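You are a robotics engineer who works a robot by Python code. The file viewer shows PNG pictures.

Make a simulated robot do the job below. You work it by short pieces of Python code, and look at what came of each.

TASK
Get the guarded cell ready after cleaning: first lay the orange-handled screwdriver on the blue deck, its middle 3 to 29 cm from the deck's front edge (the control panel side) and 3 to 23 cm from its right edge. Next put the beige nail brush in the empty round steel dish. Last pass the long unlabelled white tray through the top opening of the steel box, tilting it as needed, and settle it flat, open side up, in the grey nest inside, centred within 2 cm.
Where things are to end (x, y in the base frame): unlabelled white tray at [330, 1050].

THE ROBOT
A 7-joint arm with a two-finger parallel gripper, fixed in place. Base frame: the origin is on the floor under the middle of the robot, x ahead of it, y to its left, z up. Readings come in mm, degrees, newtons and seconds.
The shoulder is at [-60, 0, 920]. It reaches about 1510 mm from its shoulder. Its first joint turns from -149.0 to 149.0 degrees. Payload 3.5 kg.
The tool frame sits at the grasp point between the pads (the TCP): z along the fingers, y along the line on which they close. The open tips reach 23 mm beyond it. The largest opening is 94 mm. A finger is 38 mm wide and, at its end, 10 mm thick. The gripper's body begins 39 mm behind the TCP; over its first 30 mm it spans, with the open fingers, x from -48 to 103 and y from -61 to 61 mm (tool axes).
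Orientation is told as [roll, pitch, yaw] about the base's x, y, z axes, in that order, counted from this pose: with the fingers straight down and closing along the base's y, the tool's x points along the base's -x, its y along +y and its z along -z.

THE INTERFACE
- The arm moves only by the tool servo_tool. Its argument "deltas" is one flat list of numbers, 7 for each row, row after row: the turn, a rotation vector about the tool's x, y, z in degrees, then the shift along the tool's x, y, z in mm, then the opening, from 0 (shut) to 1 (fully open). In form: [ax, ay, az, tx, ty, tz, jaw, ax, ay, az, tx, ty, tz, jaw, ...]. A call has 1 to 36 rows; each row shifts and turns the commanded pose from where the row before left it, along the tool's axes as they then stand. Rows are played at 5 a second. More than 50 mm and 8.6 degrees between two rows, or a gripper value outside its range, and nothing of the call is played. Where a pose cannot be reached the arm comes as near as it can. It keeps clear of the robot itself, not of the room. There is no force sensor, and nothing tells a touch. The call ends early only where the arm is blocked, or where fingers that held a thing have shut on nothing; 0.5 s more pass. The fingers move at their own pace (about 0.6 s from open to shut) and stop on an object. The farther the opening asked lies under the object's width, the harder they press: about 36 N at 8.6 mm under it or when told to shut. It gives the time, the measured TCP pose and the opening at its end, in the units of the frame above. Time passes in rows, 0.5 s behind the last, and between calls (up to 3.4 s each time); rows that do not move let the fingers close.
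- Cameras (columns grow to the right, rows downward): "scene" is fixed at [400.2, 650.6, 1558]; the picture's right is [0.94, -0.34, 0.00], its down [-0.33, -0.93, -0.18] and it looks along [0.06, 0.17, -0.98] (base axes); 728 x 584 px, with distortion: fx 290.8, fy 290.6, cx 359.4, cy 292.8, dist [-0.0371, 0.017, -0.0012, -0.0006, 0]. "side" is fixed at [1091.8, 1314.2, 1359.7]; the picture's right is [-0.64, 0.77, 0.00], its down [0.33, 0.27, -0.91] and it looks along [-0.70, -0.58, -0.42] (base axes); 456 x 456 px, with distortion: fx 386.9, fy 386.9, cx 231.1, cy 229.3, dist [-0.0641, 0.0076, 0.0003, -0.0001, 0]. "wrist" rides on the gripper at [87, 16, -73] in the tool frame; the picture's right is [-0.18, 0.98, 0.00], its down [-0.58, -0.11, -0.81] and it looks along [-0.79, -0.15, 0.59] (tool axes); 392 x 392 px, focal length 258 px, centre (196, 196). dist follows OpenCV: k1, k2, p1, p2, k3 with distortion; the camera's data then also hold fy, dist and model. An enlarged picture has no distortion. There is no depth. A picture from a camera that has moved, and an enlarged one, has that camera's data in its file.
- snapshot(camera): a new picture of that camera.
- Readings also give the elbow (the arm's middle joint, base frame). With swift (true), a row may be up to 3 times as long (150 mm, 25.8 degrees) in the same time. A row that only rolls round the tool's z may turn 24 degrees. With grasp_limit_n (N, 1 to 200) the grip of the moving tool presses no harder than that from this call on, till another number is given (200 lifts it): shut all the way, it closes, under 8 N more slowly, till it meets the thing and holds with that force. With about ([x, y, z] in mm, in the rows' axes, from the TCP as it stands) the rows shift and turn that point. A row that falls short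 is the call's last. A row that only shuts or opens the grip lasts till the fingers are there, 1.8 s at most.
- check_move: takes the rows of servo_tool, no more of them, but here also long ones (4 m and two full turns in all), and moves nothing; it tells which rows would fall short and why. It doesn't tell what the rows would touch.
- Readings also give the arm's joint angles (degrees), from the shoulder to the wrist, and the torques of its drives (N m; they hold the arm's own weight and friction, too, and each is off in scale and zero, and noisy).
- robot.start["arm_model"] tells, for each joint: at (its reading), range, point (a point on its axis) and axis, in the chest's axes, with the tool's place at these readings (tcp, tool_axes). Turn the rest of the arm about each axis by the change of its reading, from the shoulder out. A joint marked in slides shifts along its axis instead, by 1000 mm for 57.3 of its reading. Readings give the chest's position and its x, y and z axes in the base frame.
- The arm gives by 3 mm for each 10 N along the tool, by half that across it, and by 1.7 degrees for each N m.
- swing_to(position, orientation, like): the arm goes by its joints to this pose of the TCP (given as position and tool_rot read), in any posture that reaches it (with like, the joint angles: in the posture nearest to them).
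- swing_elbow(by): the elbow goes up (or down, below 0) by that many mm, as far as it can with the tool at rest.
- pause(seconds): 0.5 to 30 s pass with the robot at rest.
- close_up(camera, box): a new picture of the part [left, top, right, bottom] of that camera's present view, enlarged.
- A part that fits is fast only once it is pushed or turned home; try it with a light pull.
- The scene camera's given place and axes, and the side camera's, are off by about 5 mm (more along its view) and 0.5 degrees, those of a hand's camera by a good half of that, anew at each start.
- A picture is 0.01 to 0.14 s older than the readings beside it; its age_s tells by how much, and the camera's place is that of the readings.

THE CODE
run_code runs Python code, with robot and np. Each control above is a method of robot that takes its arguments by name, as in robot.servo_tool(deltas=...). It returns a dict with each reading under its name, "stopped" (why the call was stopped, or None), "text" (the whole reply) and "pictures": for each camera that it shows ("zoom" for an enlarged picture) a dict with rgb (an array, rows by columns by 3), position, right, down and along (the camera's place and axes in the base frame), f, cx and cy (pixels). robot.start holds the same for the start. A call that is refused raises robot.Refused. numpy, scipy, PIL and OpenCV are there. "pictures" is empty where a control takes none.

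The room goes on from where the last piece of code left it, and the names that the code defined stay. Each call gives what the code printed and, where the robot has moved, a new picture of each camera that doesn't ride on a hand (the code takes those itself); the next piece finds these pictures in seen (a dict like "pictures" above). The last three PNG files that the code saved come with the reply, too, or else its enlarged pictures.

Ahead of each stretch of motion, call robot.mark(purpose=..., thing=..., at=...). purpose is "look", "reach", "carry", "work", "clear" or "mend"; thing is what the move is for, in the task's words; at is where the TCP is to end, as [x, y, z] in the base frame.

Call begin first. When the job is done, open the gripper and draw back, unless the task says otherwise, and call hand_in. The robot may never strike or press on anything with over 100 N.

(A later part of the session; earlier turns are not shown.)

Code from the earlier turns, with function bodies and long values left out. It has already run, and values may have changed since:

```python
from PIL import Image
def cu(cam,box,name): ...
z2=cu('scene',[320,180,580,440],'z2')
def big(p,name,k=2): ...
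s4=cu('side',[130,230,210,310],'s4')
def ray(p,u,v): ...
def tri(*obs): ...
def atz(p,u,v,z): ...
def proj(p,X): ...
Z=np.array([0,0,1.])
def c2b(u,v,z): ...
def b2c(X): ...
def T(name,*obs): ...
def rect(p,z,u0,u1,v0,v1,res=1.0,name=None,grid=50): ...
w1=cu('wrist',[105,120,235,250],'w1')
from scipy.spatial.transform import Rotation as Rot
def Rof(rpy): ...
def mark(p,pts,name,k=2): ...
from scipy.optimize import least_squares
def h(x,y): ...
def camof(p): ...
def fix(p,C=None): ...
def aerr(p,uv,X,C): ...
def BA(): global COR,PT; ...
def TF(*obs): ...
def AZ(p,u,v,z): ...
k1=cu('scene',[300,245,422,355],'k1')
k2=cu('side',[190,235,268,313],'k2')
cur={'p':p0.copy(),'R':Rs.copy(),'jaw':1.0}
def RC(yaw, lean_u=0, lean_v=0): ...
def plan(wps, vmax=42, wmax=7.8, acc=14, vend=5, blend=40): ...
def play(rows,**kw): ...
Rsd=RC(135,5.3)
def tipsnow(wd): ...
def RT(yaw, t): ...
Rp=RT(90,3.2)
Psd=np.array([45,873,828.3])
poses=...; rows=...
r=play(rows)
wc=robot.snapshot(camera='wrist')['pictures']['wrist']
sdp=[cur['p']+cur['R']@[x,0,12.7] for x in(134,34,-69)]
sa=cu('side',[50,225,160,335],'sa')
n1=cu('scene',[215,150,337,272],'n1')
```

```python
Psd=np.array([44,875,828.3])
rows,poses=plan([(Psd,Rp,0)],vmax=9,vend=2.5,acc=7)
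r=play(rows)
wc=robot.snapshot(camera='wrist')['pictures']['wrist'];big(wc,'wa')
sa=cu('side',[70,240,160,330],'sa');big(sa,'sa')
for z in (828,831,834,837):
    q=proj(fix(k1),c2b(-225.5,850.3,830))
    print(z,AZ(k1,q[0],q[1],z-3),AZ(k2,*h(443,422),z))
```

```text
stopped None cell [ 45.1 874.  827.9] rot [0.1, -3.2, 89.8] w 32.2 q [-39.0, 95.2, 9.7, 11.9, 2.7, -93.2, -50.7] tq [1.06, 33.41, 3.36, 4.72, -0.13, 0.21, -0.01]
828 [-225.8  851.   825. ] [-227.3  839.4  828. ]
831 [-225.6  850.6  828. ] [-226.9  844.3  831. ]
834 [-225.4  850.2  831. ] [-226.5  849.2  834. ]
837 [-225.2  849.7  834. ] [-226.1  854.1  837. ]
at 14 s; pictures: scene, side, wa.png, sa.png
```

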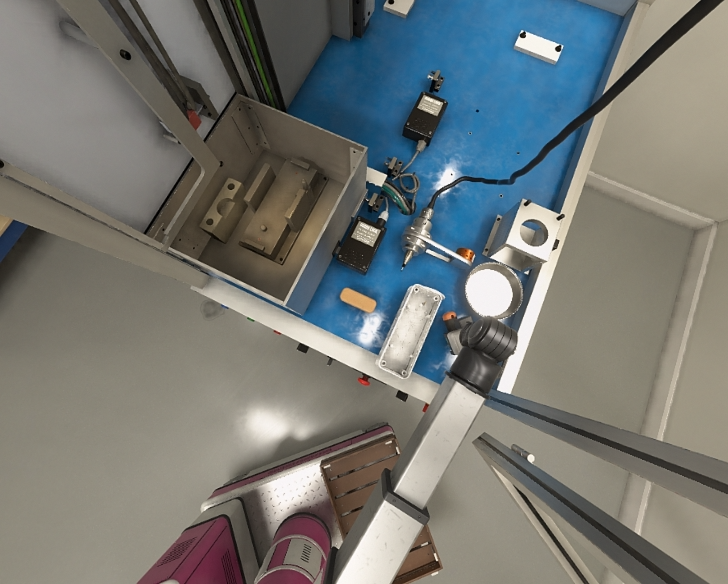

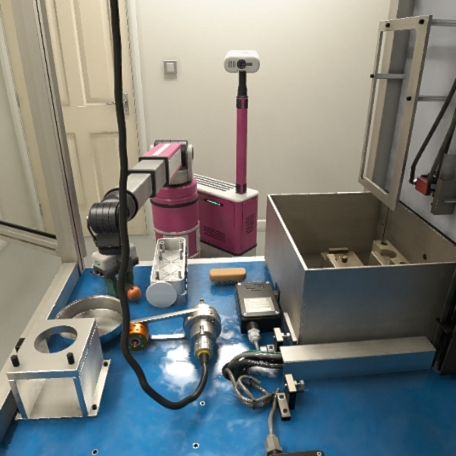

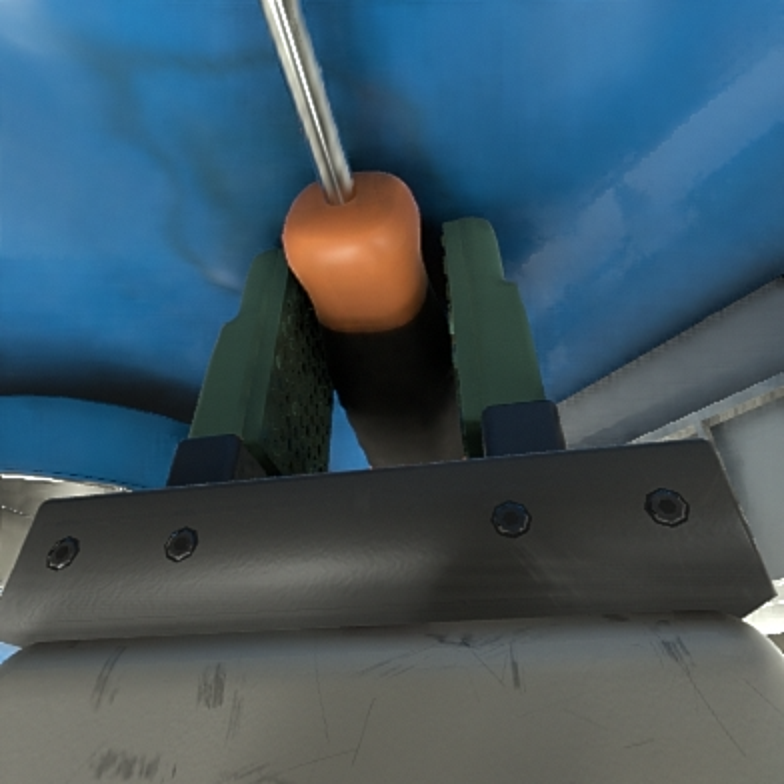

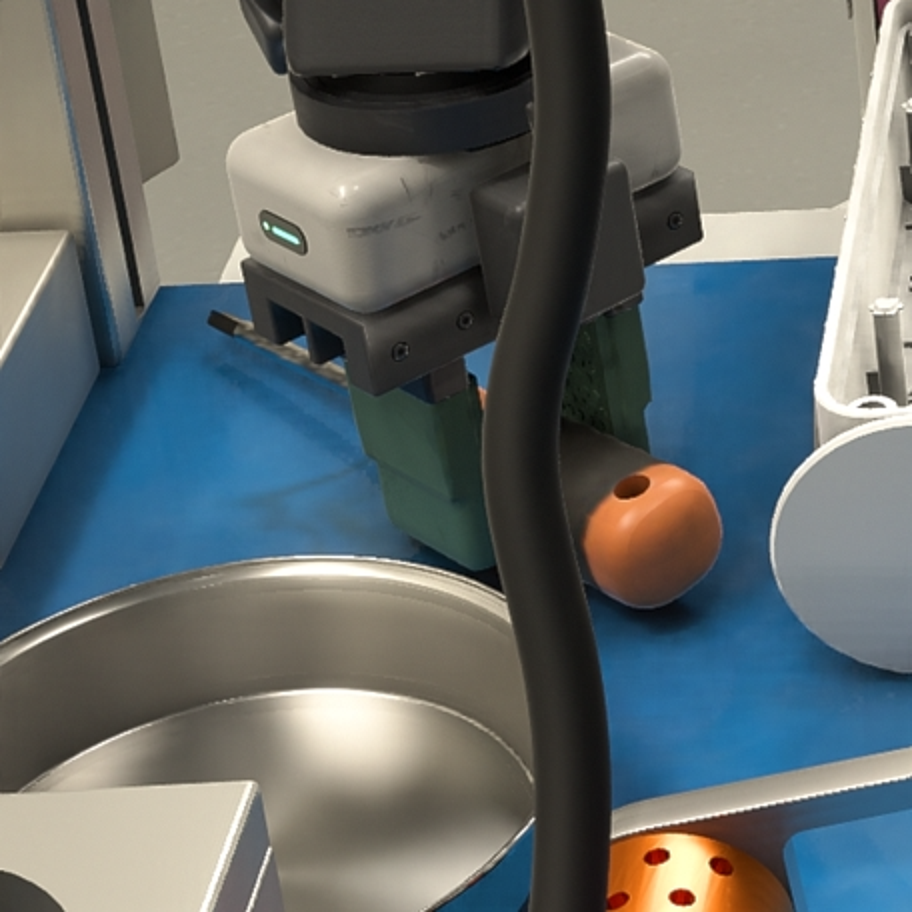

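```python
e1=cu('scene',[400,270,522,370],'e1')
pg=np.array(c2b(-542.4,977.9,950.7));Rg=Rof([-0.1,-5.5,134.9])
hl=Rg.T@(PT['sdhole']-pg);print(hl,Rg.T@(PT['sdneck']-pg))
X=cur['p']+cur['R']@hl;print(b2c(X),proj(fix(sa),X)*2,proj(fix(e1),X))
```

```text
[-53.5  -3.9  -2.9] [34.7 -0.7 12.7]
[ 10.4 914.5 833.7] [620.  499.9] [315.2 268.7]
at 14 s; pictures: e1.png
```

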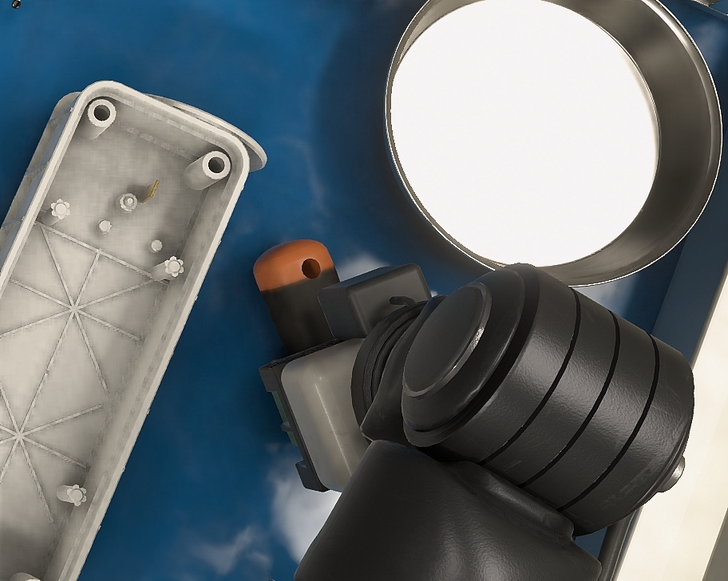

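```python
print(TF((e1,311,268),(sa,*h(632,487))))
print(TF((e1,216,165),(sa,*h(876,405))))
# dish rim: circle through rim points in both views
rimS=[(394,240),(458,183),(523,246),(460,310),(413,201),(503,291)]
rimD=[h(0,640),h(160,575),h(340,556),h(500,592)]
def f(x):
    return [np.linalg.norm(AZ(z2,u,v,x[3])[:2]-x[:2])-x[2] for u,v in rimS]+[np.linalg.norm(AZ(sa,u,v,x[3])[:2]-x[:2])-x[2] for u,v in rimD]
s=least_squares(f,[83,1024,75,840]);print(s.x,s.fun)
flS=[(391,130),(520,0),(659,145),(530,264),(430,225)]
flD=[h(60,770),h(200,705),h(340,689),h(480,728)]
def f(x):
    return [np.linalg.norm(AZ(e1,u,v,x[3])[:2]-x[:2])-x[2] for u,v in flS]+[np.linalg.norm(AZ(sa,u,v,x[3])[:2]-x[:2])-x[2] for u,v in flD]
s=least_squares(f,[83,1024,65,803]);print(s.x,s.fun)
print('stand',TF((z2,478,142),(sa,*h(254,782))))
```

```text
(array([  7.6, 913.3, 836.7]), [0.2, 0.2])
(array([-53.5, 929.7, 867. ]), [0.6, 0.6])
[  78.4 1020.    73.6  844.4] [ 0.8  0.9  1.4  1.6 -2.1 -2.8 -0.   0.2 -0.6  0.4]
[  78.2 1018.8   61.8  814.2] [-1.2  0.1  0.7 -0.6  1.4 -1.5  0.7  0.4 -0.1]
stand (array([  37.8, 1112.8,  907.3]), [2.3, 2.3])
at 14 s; pictures: none, as the robot has not moved
```

```python
dz=cur['R'].T@np.array([0,0,-2.7])
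r=play([[0,0,0,*dz,0]])
robot.mark(purpose='clear',thing='orange-handled screwdriver',at=[float(x) for x in cur['p']])
r=play([[0,0,0,0,0,0,.56]])
sa=cu('side',[70,240,160,330],'sa');big(sa,'sa')
wc=robot.snapshot(camera='wrist')['pictures']['wrist'];big(wc,'wa')
```

```text
stopped None cell [ 45.3 874.4 826.9] rot [0.2, -3.2, 89.8] w 32.2 q [-39.0, 95.0, 9.7, 11.9, 2.7, -93.0, -50.7] tq [1.29, 33.82, 3.44, 3.42, -0.02, 0.24, -0.03]
stopped None cell [ 45.  873.7 826.9] rot [-0.1, -3.0, 90.0] w 52.4 q [-39.0, 95.0, 9.7, 11.9, 2.4, -92.9, -50.7] tq [0.62, 32.4, 3.87, 3.86, -0.04, 0.24, 0.01]
at 15 s; pictures: scene, side, sa.png, wa.png
```

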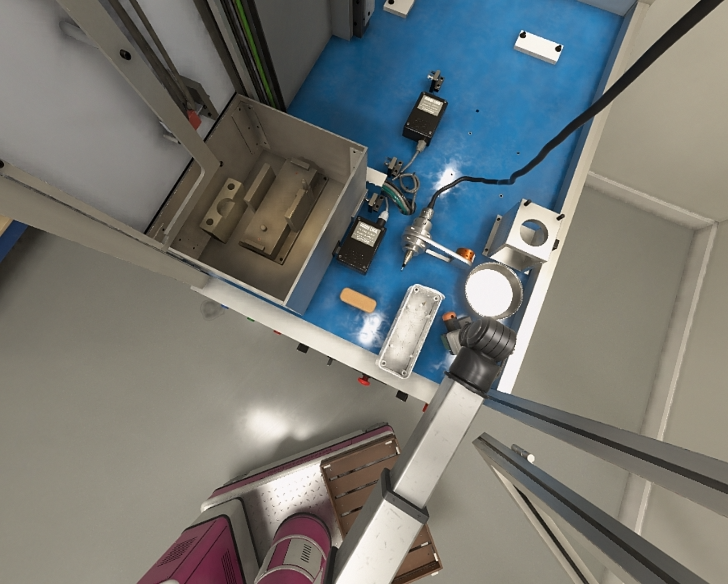

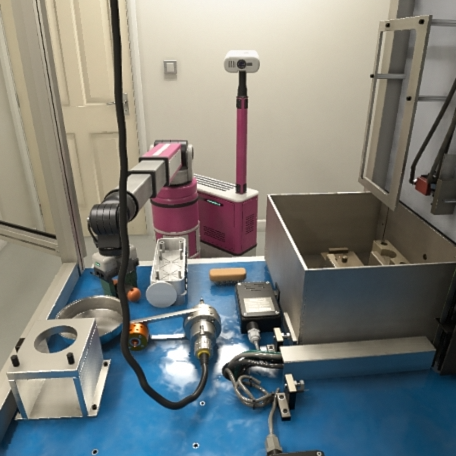

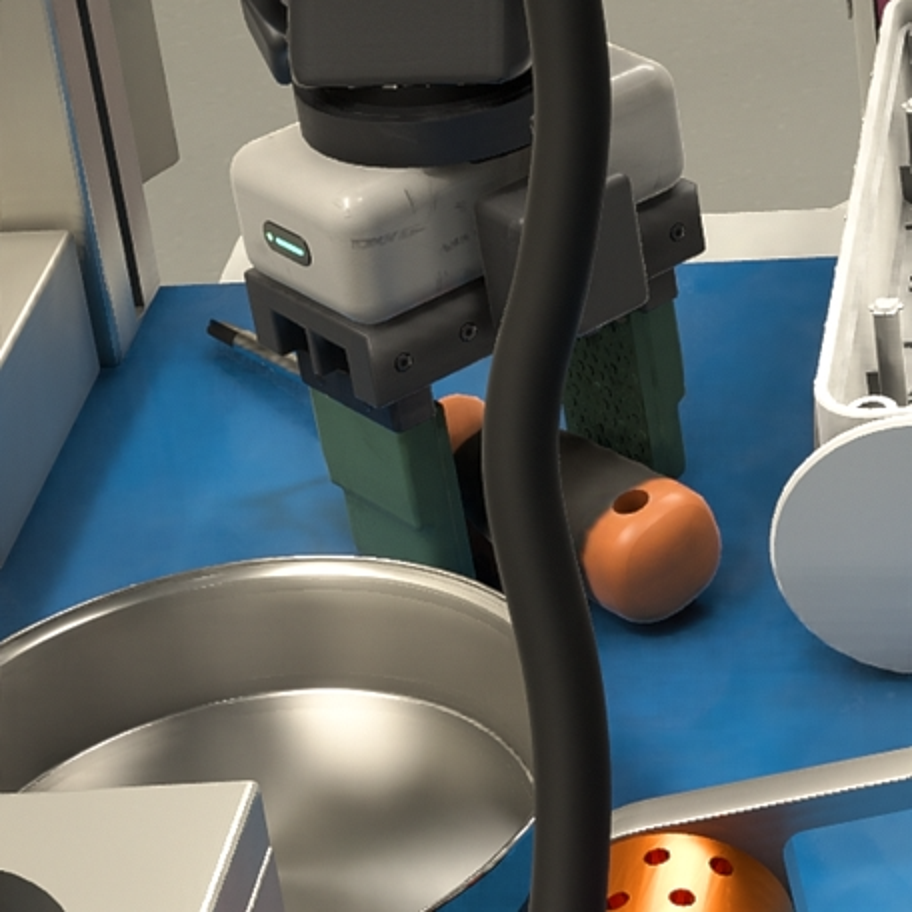

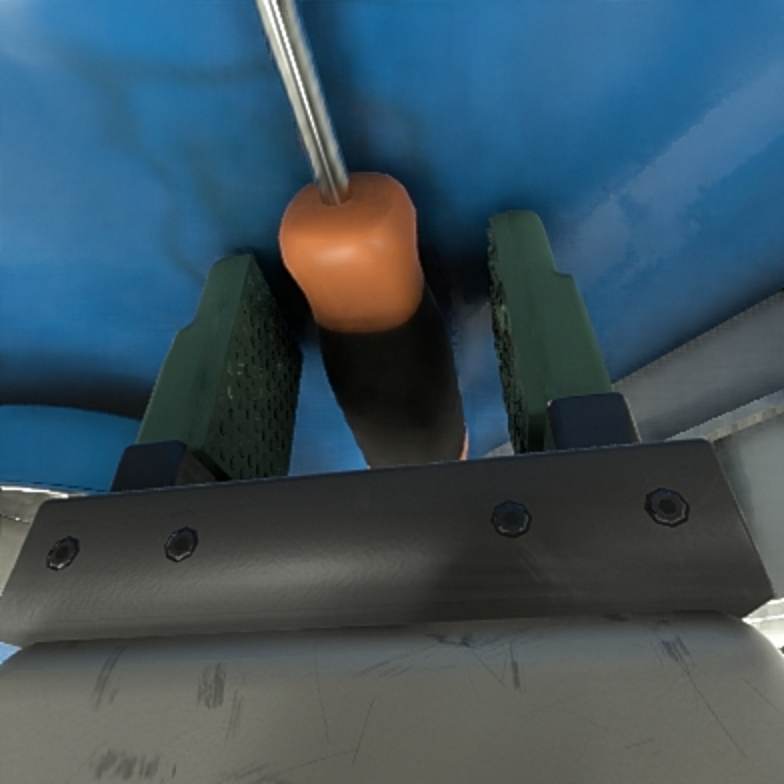

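```python
Rb=RT(135,0);Gb=np.array([-225.5,850.2,833.5])
rows,poses=plan([([45,874,935],RT(92,3),.58),([-225.5,850.2,935],Rb,.68),(Gb,Rb,.68)],blend=[55,55],vmax=42,vend=4)
print(np.array([b2c(p) for p,R in poses]))
t=robot.check_move(deltas=[float(x) for x in rows.ravel()])['text'];print(t)
assert 'every row is in reach' in t
robot.mark(purpose='reach',thing='beige nail brush',at=[float(x) for x in c2b(*Gb)])
r=play(rows)
wc=robot.snapshot(camera='wrist')['pictures']['wrist']
mark(fix(wc),[c2b(-225.5+a,850.2+b,832) for a in(-47,0,47) for b in(-18.5,0,18.5)],'wa')
sa=cu('side',[175,205,275,305],'sa');mark(fix(sa),tipsnow(r['width']),'sa')
```

```text
[[  45.   873.7  836.7]
 [  45.   873.8  860.5]
 [  43.1  873.7  898.1]
 [  18.5  871.7  929.8]
 [ -22.6  868.1  935. ]
 [ -64.4  864.4  935. ]
 [-106.2  860.7  935. ]
 [-147.9  857.   935. ]
 [-189.6  853.4  932.9]
 [-220.7  850.6  907.6]
 [-225.5  850.2  874.8]
 [-225.5  850.2  851.3]
 [-225.5  850.2  837.5]
 [-225.5  850.2  833.5]]
every row is in reach
stopped None cell [-225.8  851.4  834.1] rot [-0.5, -0.1, 134.7] w 64.5 q [-56.5, 95.5, 9.7, 11.7, 0.1, -95.0, -78.2] tq [1.47, 32.56, 3.99, 4.03, -0.1, 0.35, 0.06]
at 19 s; pictures: scene, side, wa.png, sa.png
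```

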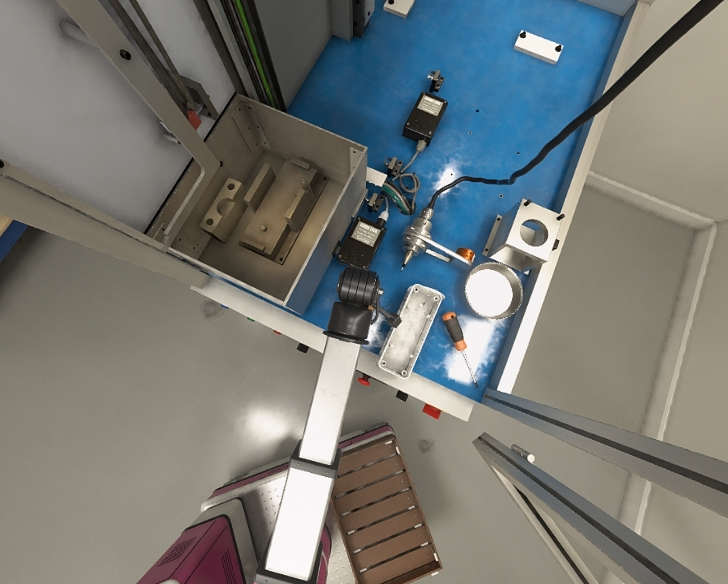

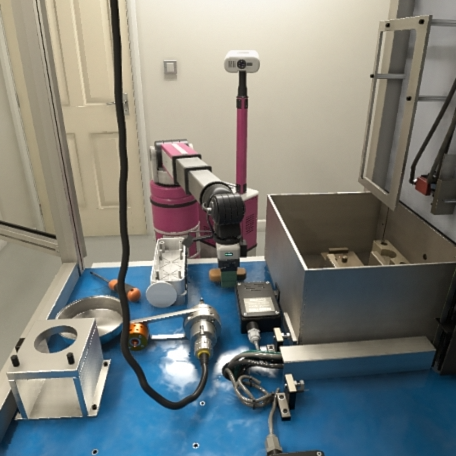

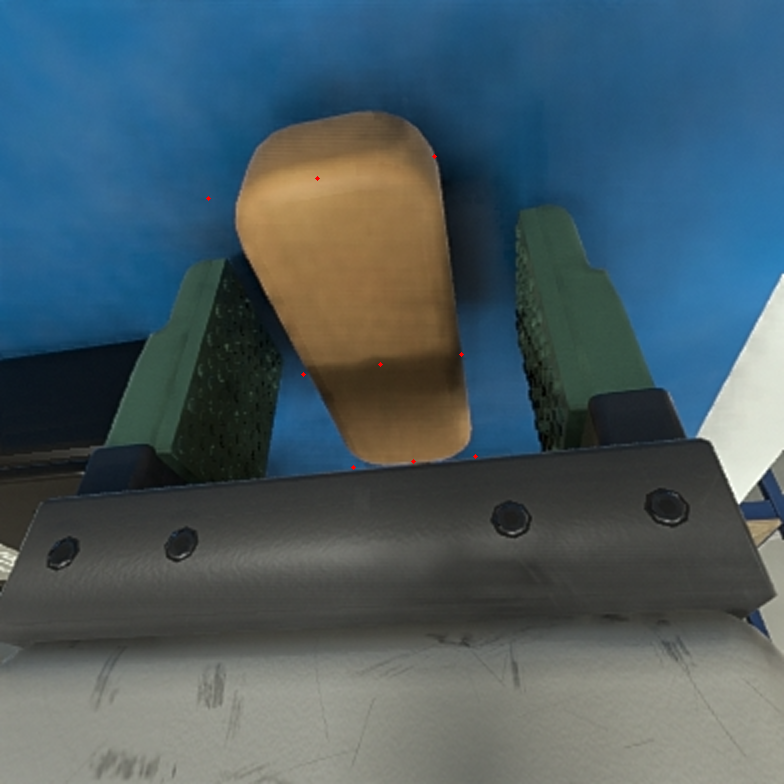

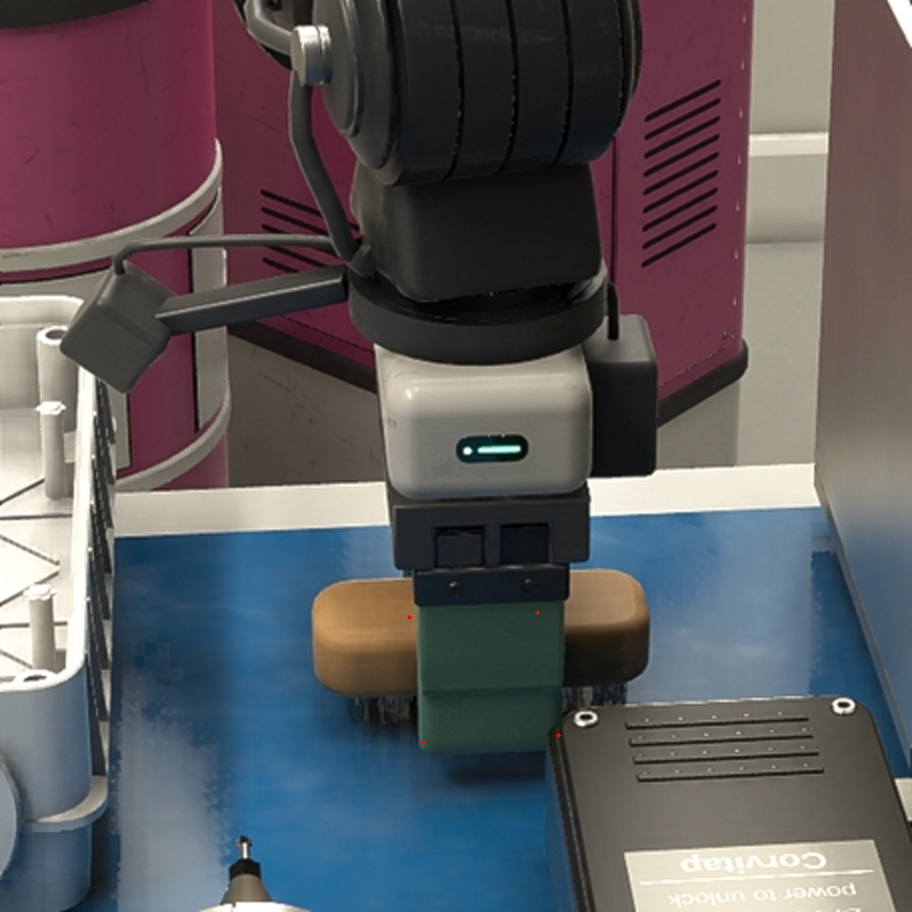

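```python
r=play([[0,0,0,0,0,0,0]])
for z in (800,803,806,810,814): print(z,AZ(w1,*h(565,648),z))
e2=cu('scene',[432,240,554,340],'e2')
e3=cu('side',[50,275,128,353],'e3');big(e3,'e3')
```

```text
stopped None cell [-226.3  851.6  834.5] rot [-0.5, -0.1, 134.7] w 35.1 q [-56.5, 95.5, 9.7, 11.7, 0.1, -95.0, -78.2] tq [-1.37, 27.91, 5.22, 5.05, 0.14, 0.4, 0.06]
800 [  98.4 1034.6  800. ]
803 [  94.1 1031.6  803. ]
806 [  89.7 1028.5  806. ]
810 [  83.9 1024.4  810. ]
814 [  78.2 1020.4  814. ]
at 20 s; pictures: scene, side, e2.png, e3.png
```

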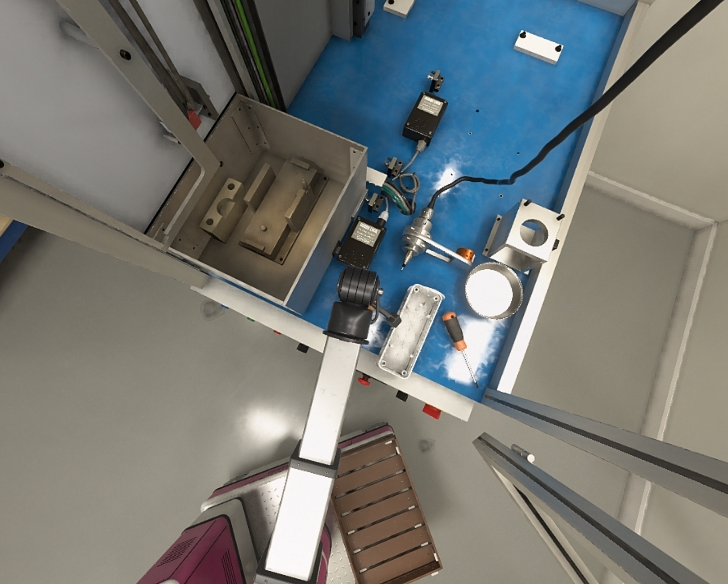

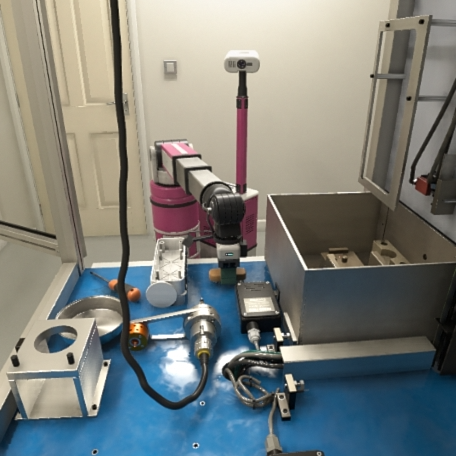

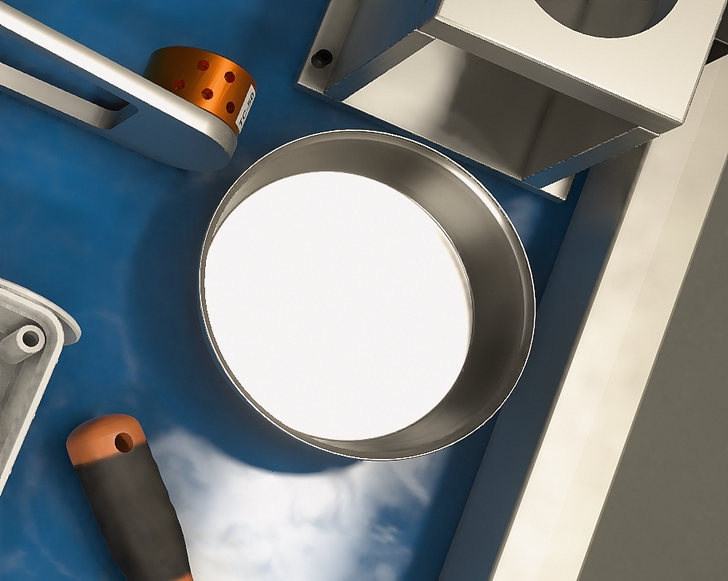

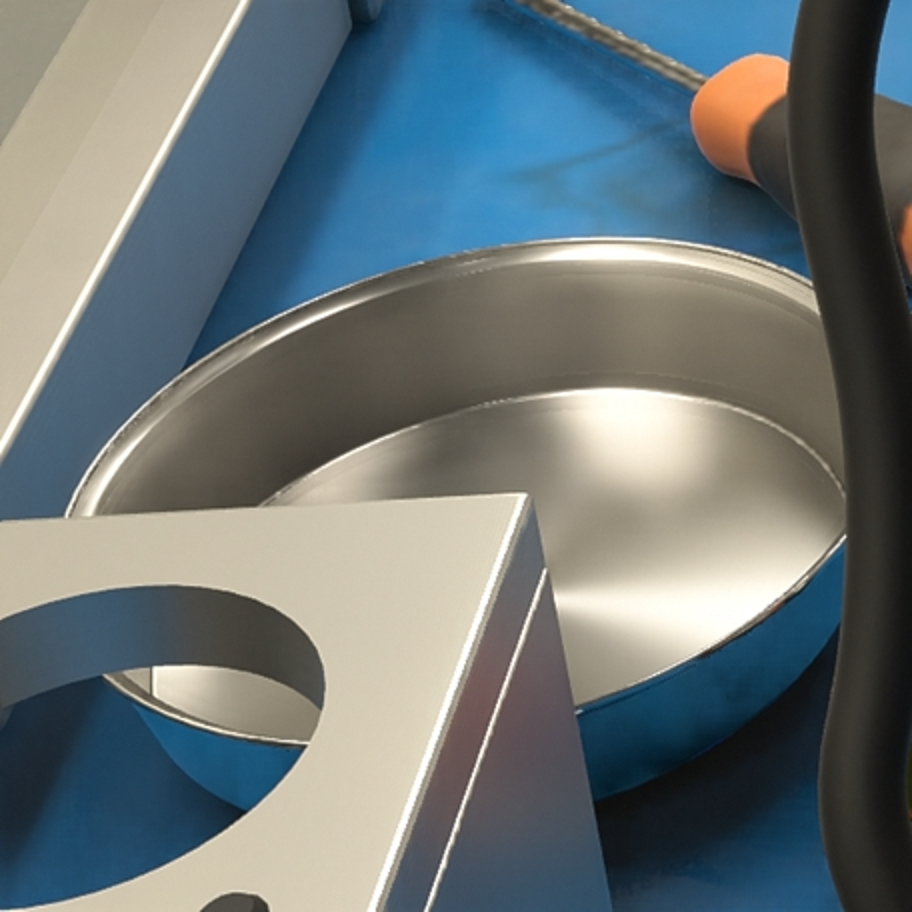

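```python
Rd=RT(68,0);Pd=np.array([78.3,1019.7,848.7])
rows,poses=plan([([-226,851.5,945],RT(133,0),0),([78.3,1019.7,945],Rd,0),(Pd+[0,0,16],Rd,0)],blend=[45,45],vmax=42,vend=4)
print(np.array([b2c(p) for p,R in poses]))
t=robot.check_move(deltas=[float(x) for x in rows.ravel()])['text'];print(t)
assert 'every row is in reach' in t
robot.mark(purpose='carry',thing='beige nail brush',at=[float(x) for x in c2b(*Pd)])
r=play(rows)
wc=robot.snapshot(camera='wrist')['pictures']['wrist']
circ=[c2b(78.3+rr*np.cos(a),1019.7+rr*np.sin(a),z) for rr,z in((73.6,844.4),(61.8,814)) for a in np.linspace(0,6.28,40)]
mark(fix(wc),circ,'wa')
sa=cu('side',[35,245,145,355],'sa');mark(fix(sa),tipsnow(r['width'])+circ,'sa')
```

```text
[[-226.3  851.6  844. ]
 [-226.2  851.6  867. ]
 [-226.   851.6  903.5]
 [-211.   859.8  938.4]
 [-176.7  878.8  945. ]
 [-141.4  898.3  945. ]
 [-106.1  917.8  945. ]
 [ -70.8  937.3  945. ]
 [ -35.5  956.8  945. ]
 [  -0.2  976.3  945. ]
 [  35.   995.8  945. ]
 [  68.2 1014.1  934.1]
 [  78.1 1019.6  904.7]
 [  78.3 1019.7  881.9]
 [  78.3 1019.7  868.6]
 [  78.3 1019.7  864.7]]
every row is in reach
stopped None cell [  79. 1021.  863.] rot [0.1, 0.3, 68.0] w 35.1 q [-38.4, 96.2, 14.5, 16.2, 0.0, -96.5, -29.5] tq [0.59, 39.42, 4.13, 4.71, -0.02, 0.26, 0.0]
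at 24 s; pictures: scene, side, wa.png, sa.png
```

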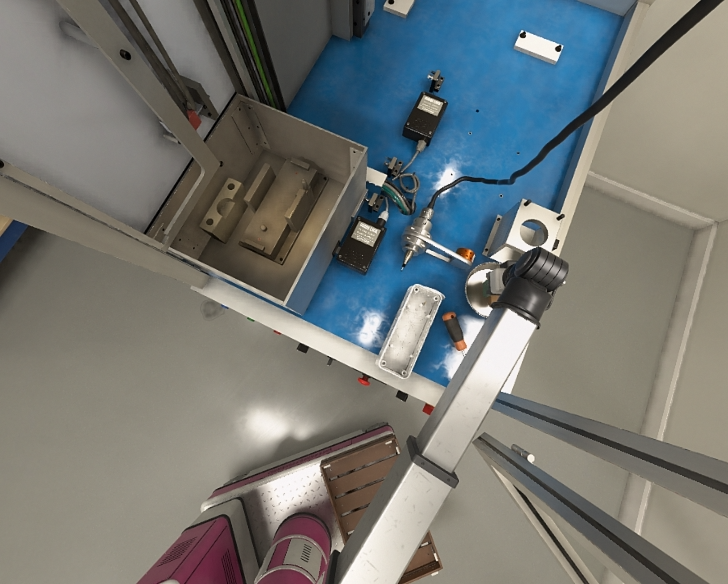

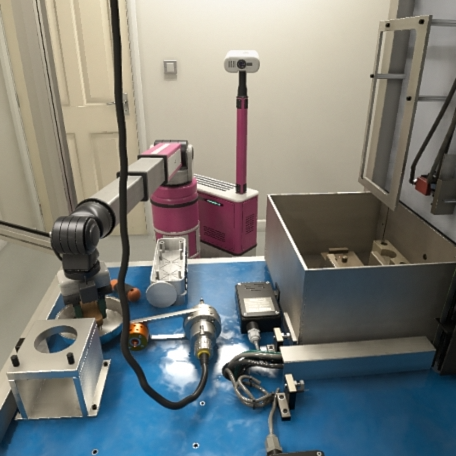

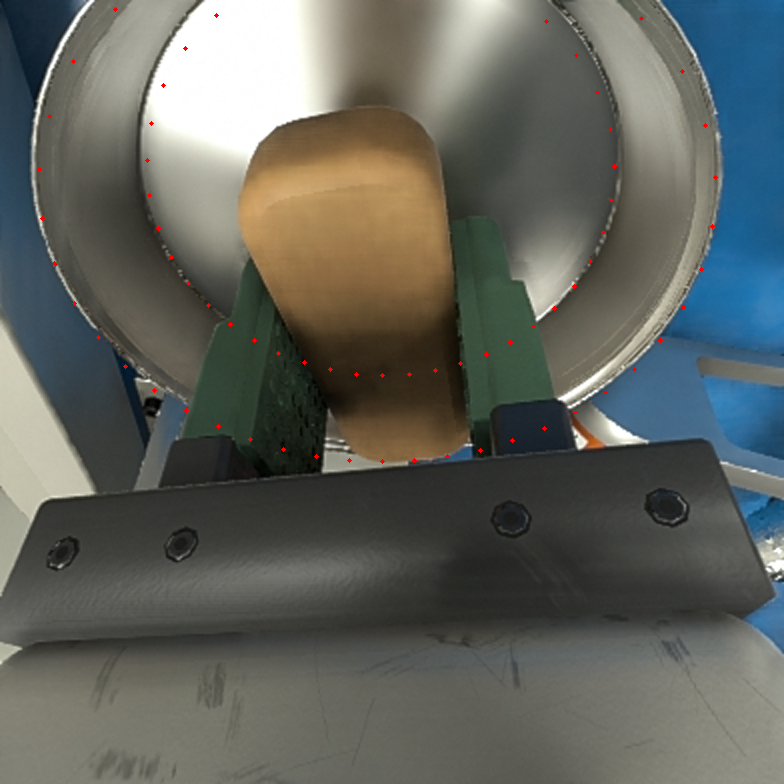

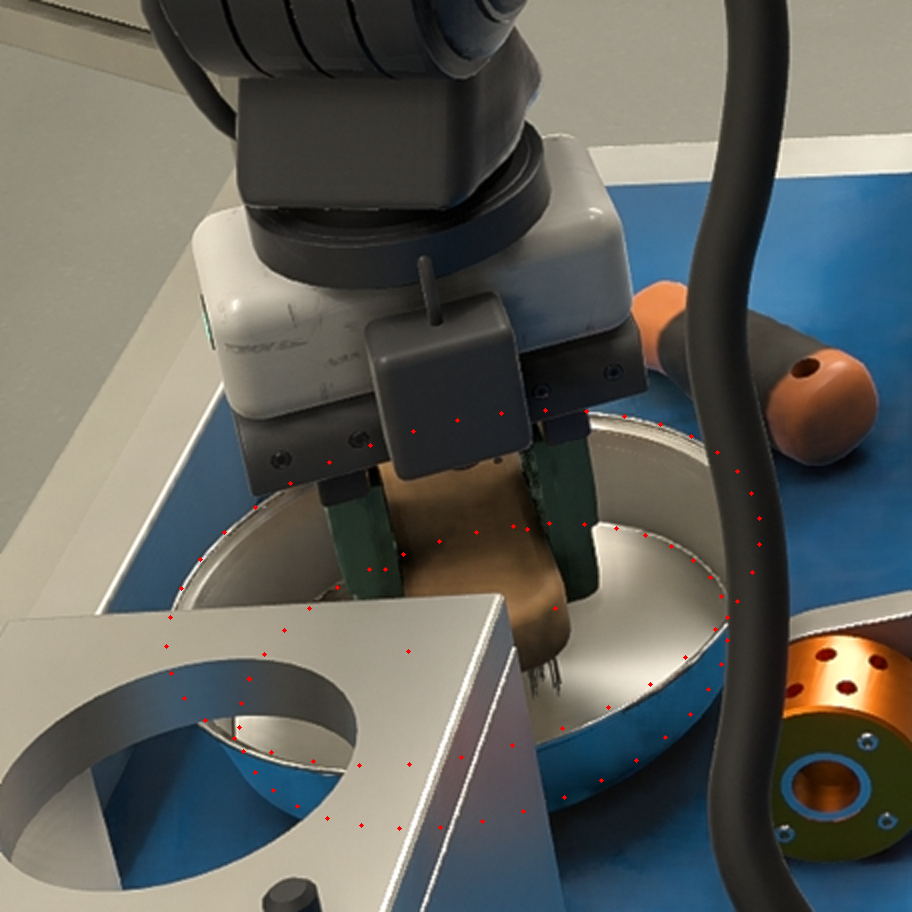

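```python
Pd=np.array([78.5,1018,848.0])
rows,poses=plan([(Pd,Rd,0)],vmax=8,vend=2,acc=7)
r=play(rows)
wc2=robot.snapshot(camera='wrist')['pictures']['wrist']
mark(fix(wc2),circ,'wa')
# tray outline, for the next step
t2=cu('scene',[352,278,474,384],'t2')
a=rect(fix(t2),874,-140,-10,705,960,0.28,None,10)
b=rect(fix(t2),830,-140,-10,705,960,0.28,None,10)
Image.fromarray(np.hstack([a,b])).save('r1.png')
a=rect(fix(n1),890.5,-590,-430,840,1120,0.3,None,20)
b=rect(fix(n1),924.5,-590,-430,840,1120,0.3,None,20)
Image.fromarray((np.hstack([a,b])*1.5).clip(0,255).astype('uint8')).save('r2.png')
mark(fix(wc2),circ,'wa')
```

```text
stopped None cell [  77.7 1018.7  848.7] rot [0.1, -0.2, 68.0] w 35.1 q [-38.4, 95.5, 14.4, 16.1, 0.2, -95.3, -29.5] tq [0.03, 37.9, 3.08, 3.85, 0.08, 0.29, 0.06]
at 25 s; pictures: scene, side, r1.png, r2.png, wa.png
```

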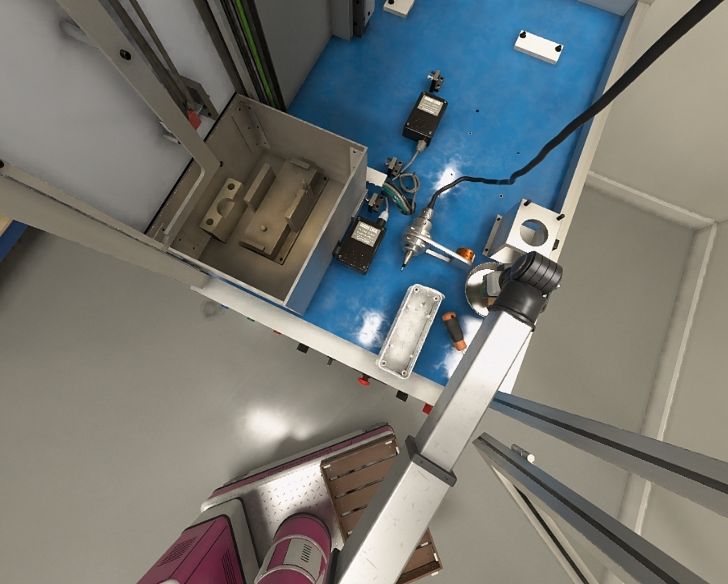

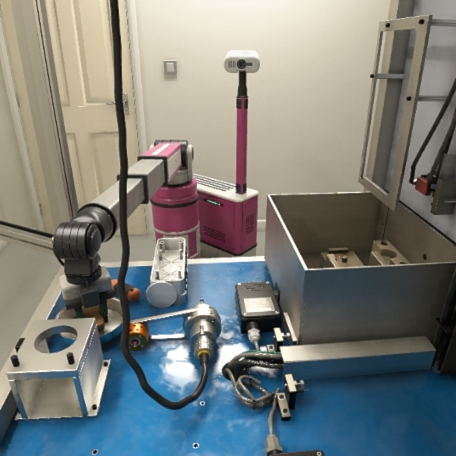

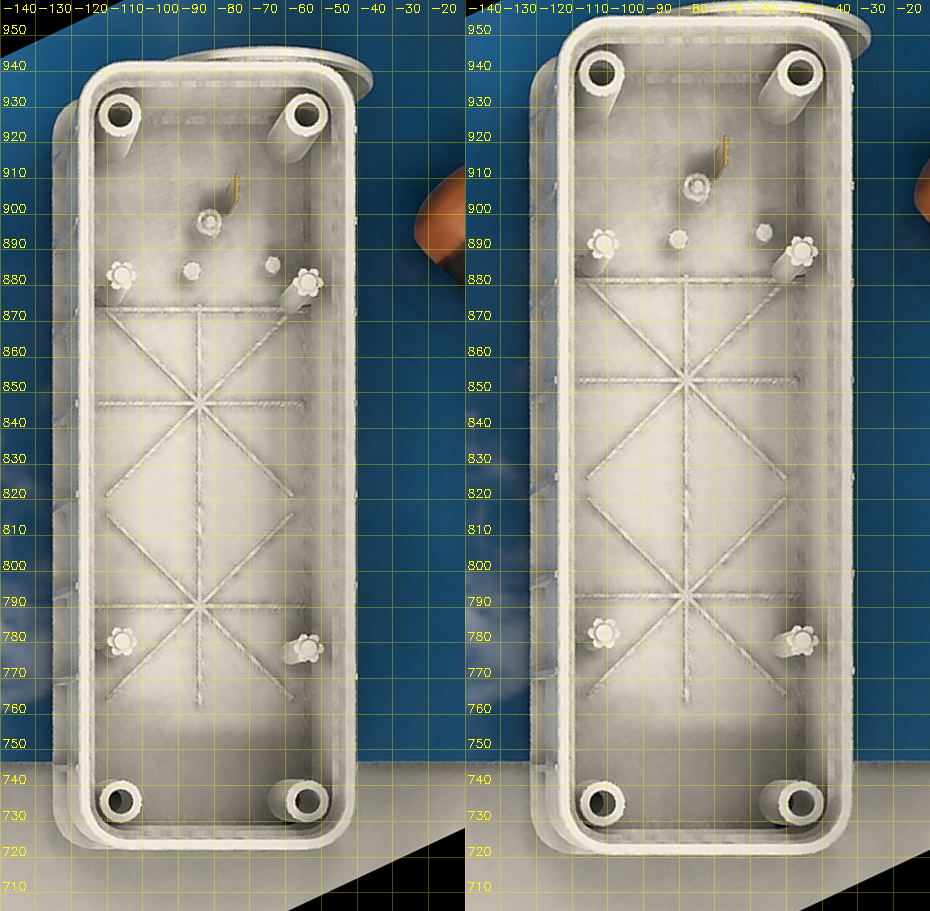

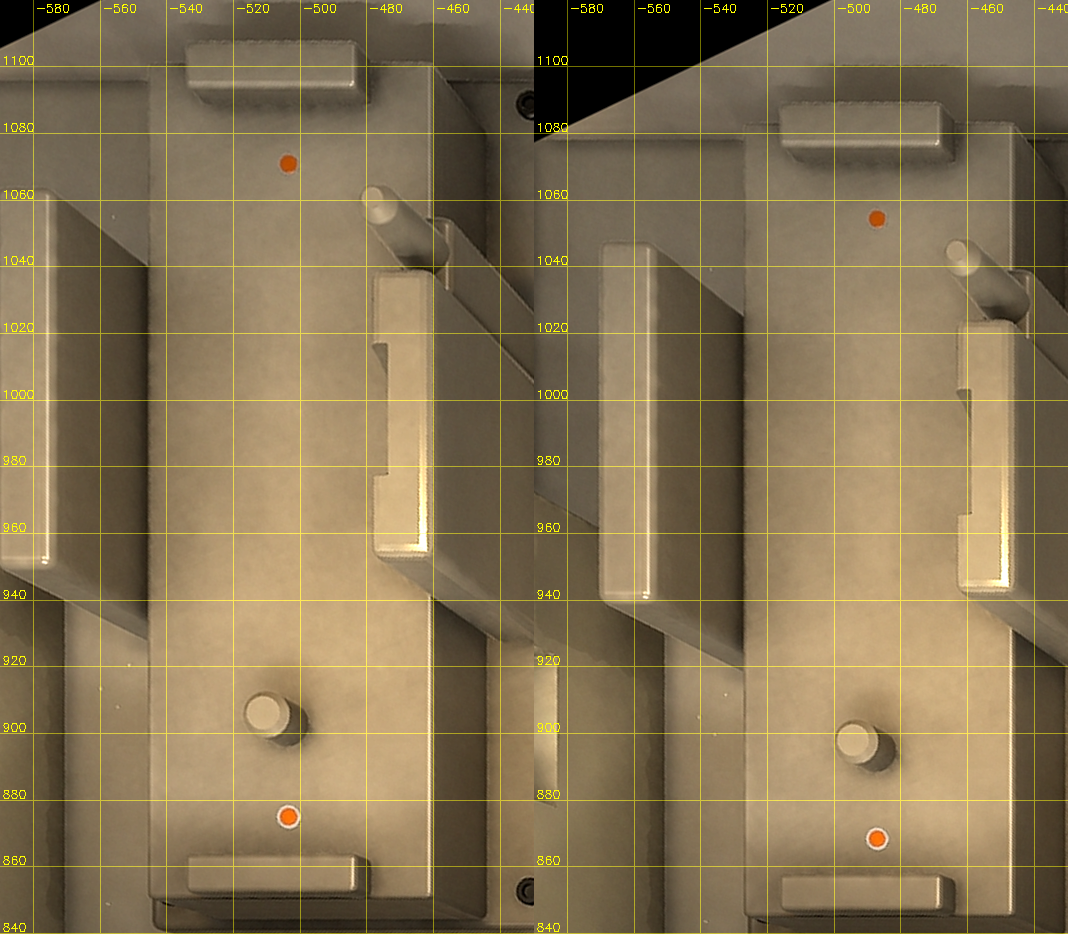

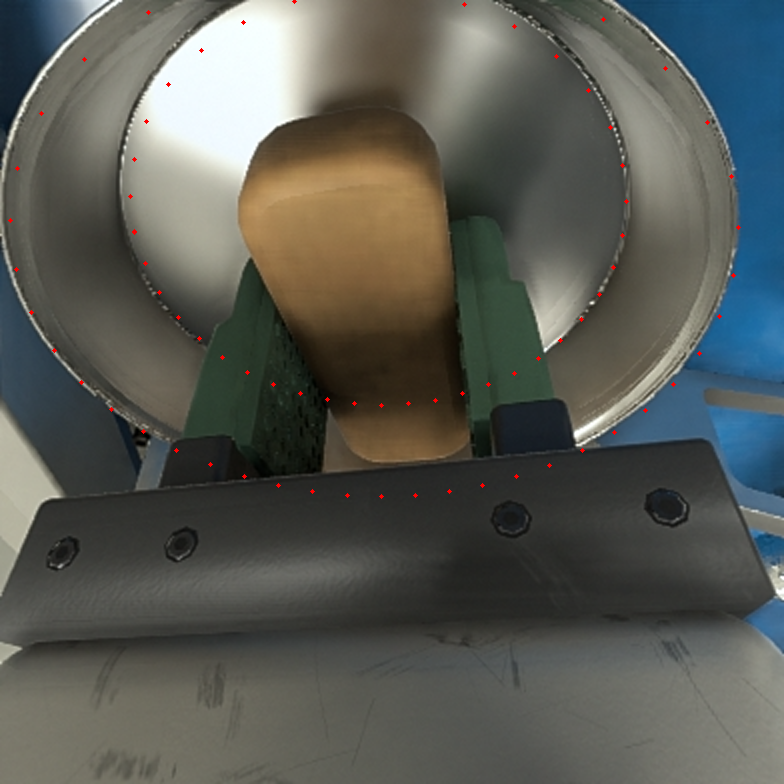

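```python
robot.mark(purpose='clear',thing='beige nail brush',at=[float(x) for x in cur['p']])
r=play([[0,0,0,0,0,0,.6]])
wc3=robot.snapshot(camera='wrist')['pictures']['wrist'];big(wc3,'wa')
def rr(hu,hv,rad,z,n=6):
    out=[]
    for sx,sy,a0 in((1,1,0),(-1,1,90),(-1,-1,180),(1,-1,270)):
        for a in np.radians(np.linspace(a0,a0+90,n)): out.append([sx*(hu-rad)+rad*np.cos(a),sy*(hv-rad)+rad*np.sin(a),z])
    for t in np.linspace(-.8,.8,9): out+=[[hu,t*hv,z],[-hu,t*hv,z]]
    for t in (-.4,0,.4): out+=[[t*hu,hv,z],[t*hu,-hv,z]]
    return out
TM=np.array(rr(38.5,110.3,12,74)+rr(43,111.5,15,29)+rr(38,110,12,0)+[[15+37*np.cos(a),114,37+37*np.sin(a)] for a in np.linspace(0,6.28,25)])
TC=np.array([-79.2,832.6,800])
mark(fix(s4),[c2b(*(TC+m)) for m in TM],'o1')
mark(fix(w1),[c2b(*(TC+m)) for m in TM],'o2')
```

```text
stopped None cell [  78.5 1017.4  846.1] rot [0.0, -0.2, 68.0] w 56.0 q [-38.4, 95.4, 14.4, 16.1, 0.1, -95.3, -29.5] tq [1.17, 38.55, 3.39, 4.12, 0.07, 0.22, 0.02]
at 25 s; pictures: scene, side, wa.png, o1.png, o2.png
```

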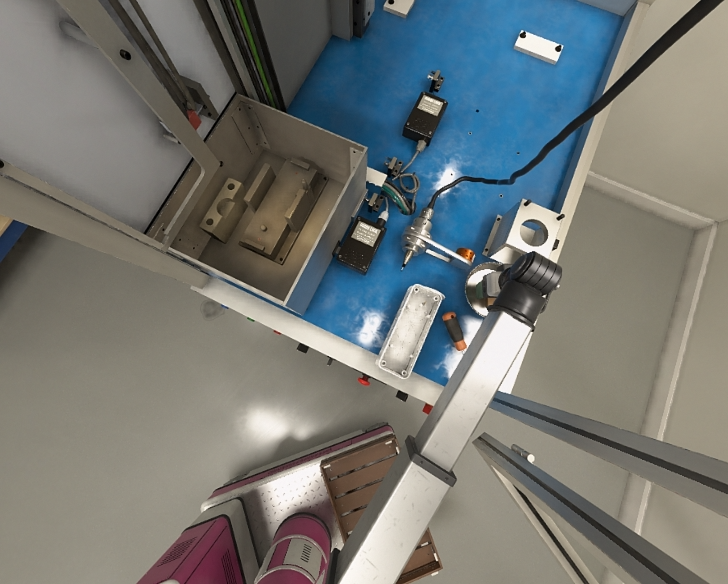

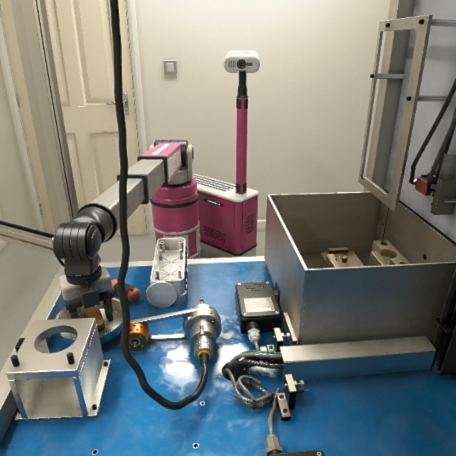

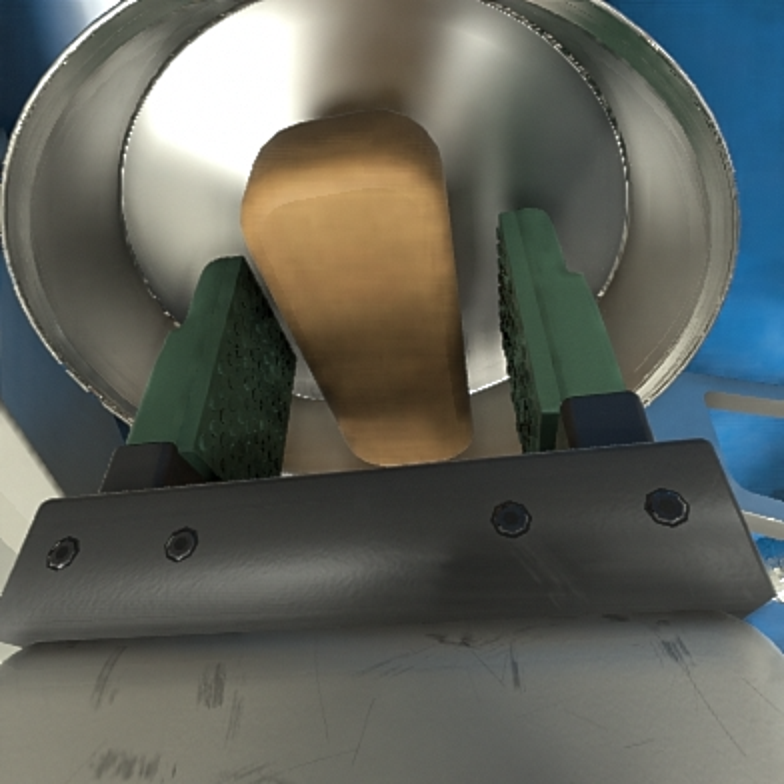

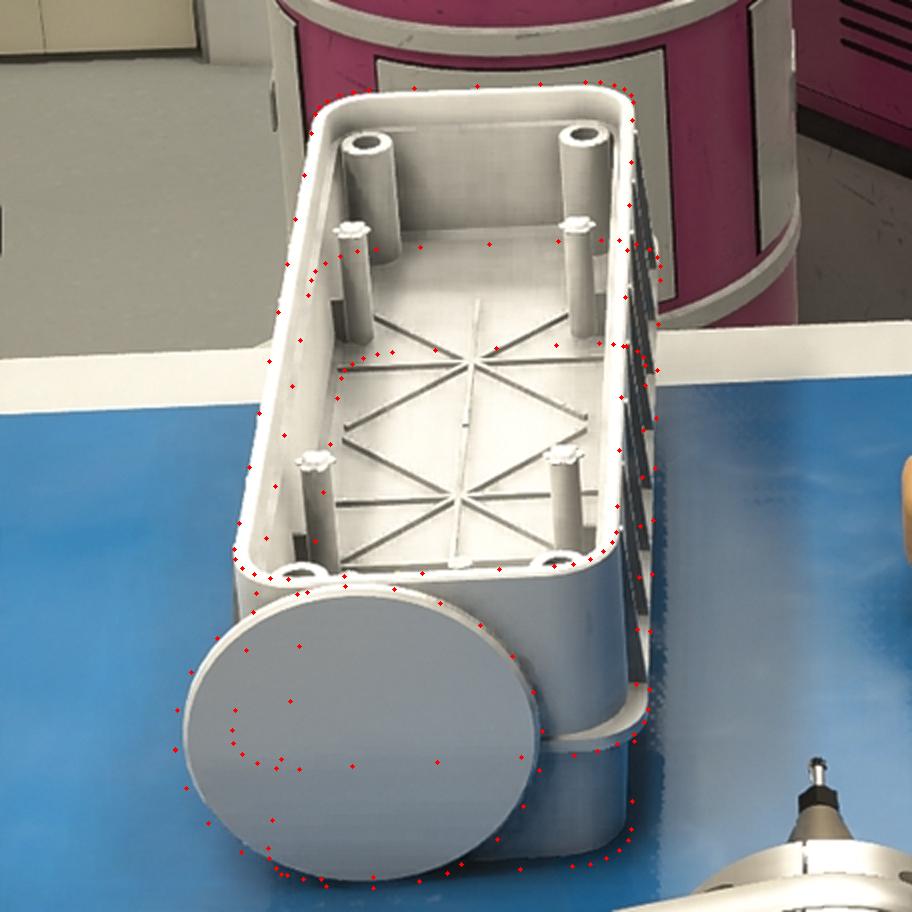

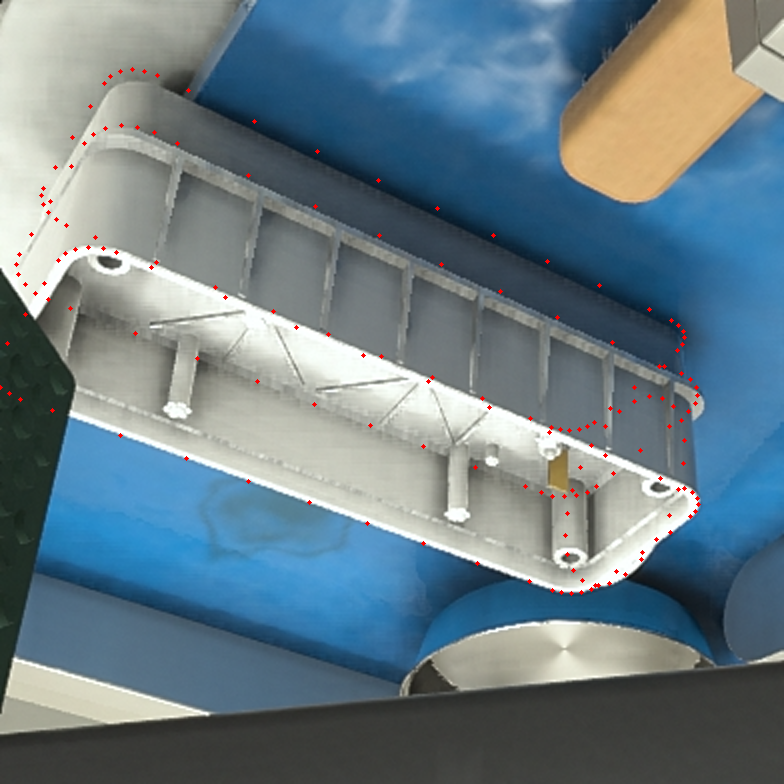

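```python
Rt=RT(45,0);Gt=np.array([-79.2,836,874.5])
rows,poses=plan([([78,1017,945],RT(66,0),.62),([-79.2,836,945],Rt,1),(Gt+[0,0,36],Rt,1)],blend=[50,30],vmax=42,vend=4)
print(np.array([b2c(p) for p,R in poses]))
t=robot.check_move(deltas=[float(x) for x in rows.ravel()])['text'];print(t)
assert 'every row is in reach' in t
robot.mark(purpose='reach',thing='long unlabelled white tray',at=[float(x) for x in c2b(*Gt)])
r=play(rows)
wt=robot.snapshot(camera='wrist')['pictures']['wrist']
mark(fix(wt),[c2b(*(TC+m)) for m in rr(38.5,110.3,12,74)]+[PT[k] for k in('bfl','bfr','p1','p2','p3','p4','spin','stf','stn')],'wa')
sa=cu('side',[120,200,220,300],'sa');mark(fix(sa),tipsnow(r['width']),'sa')
```

```text
[[  78.4 1017.3  855.5]
 [  78.3 1017.3  878.5]
 [  76.5 1015.3  914.6]
 [  58.8  994.9  942.2]
 [  32.4  964.5  945. ]
 [   5.9  934.   945. ]
 [ -20.6  903.4  945. ]
 [ -47.2  872.9  945. ]
 [ -68.1  848.8  943.1]
 [ -78.1  837.3  927.5]
 [ -79.2  836.   914.4]
 [ -79.2  836.   910.5]]
every row is in reach
stopped None cell [-79.1 835.9 911.2] rot [-0.2, -0.1, 45.3] w 91.2 q [-47.4, 100.7, 9.4, 10.9, 0.0, -100.7, 2.1] tq [0.92, 32.45, 7.57, 7.0, 0.05, 0.29, -0.07]
at 28 s; pictures: scene, side, wa.png, sa.png
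```

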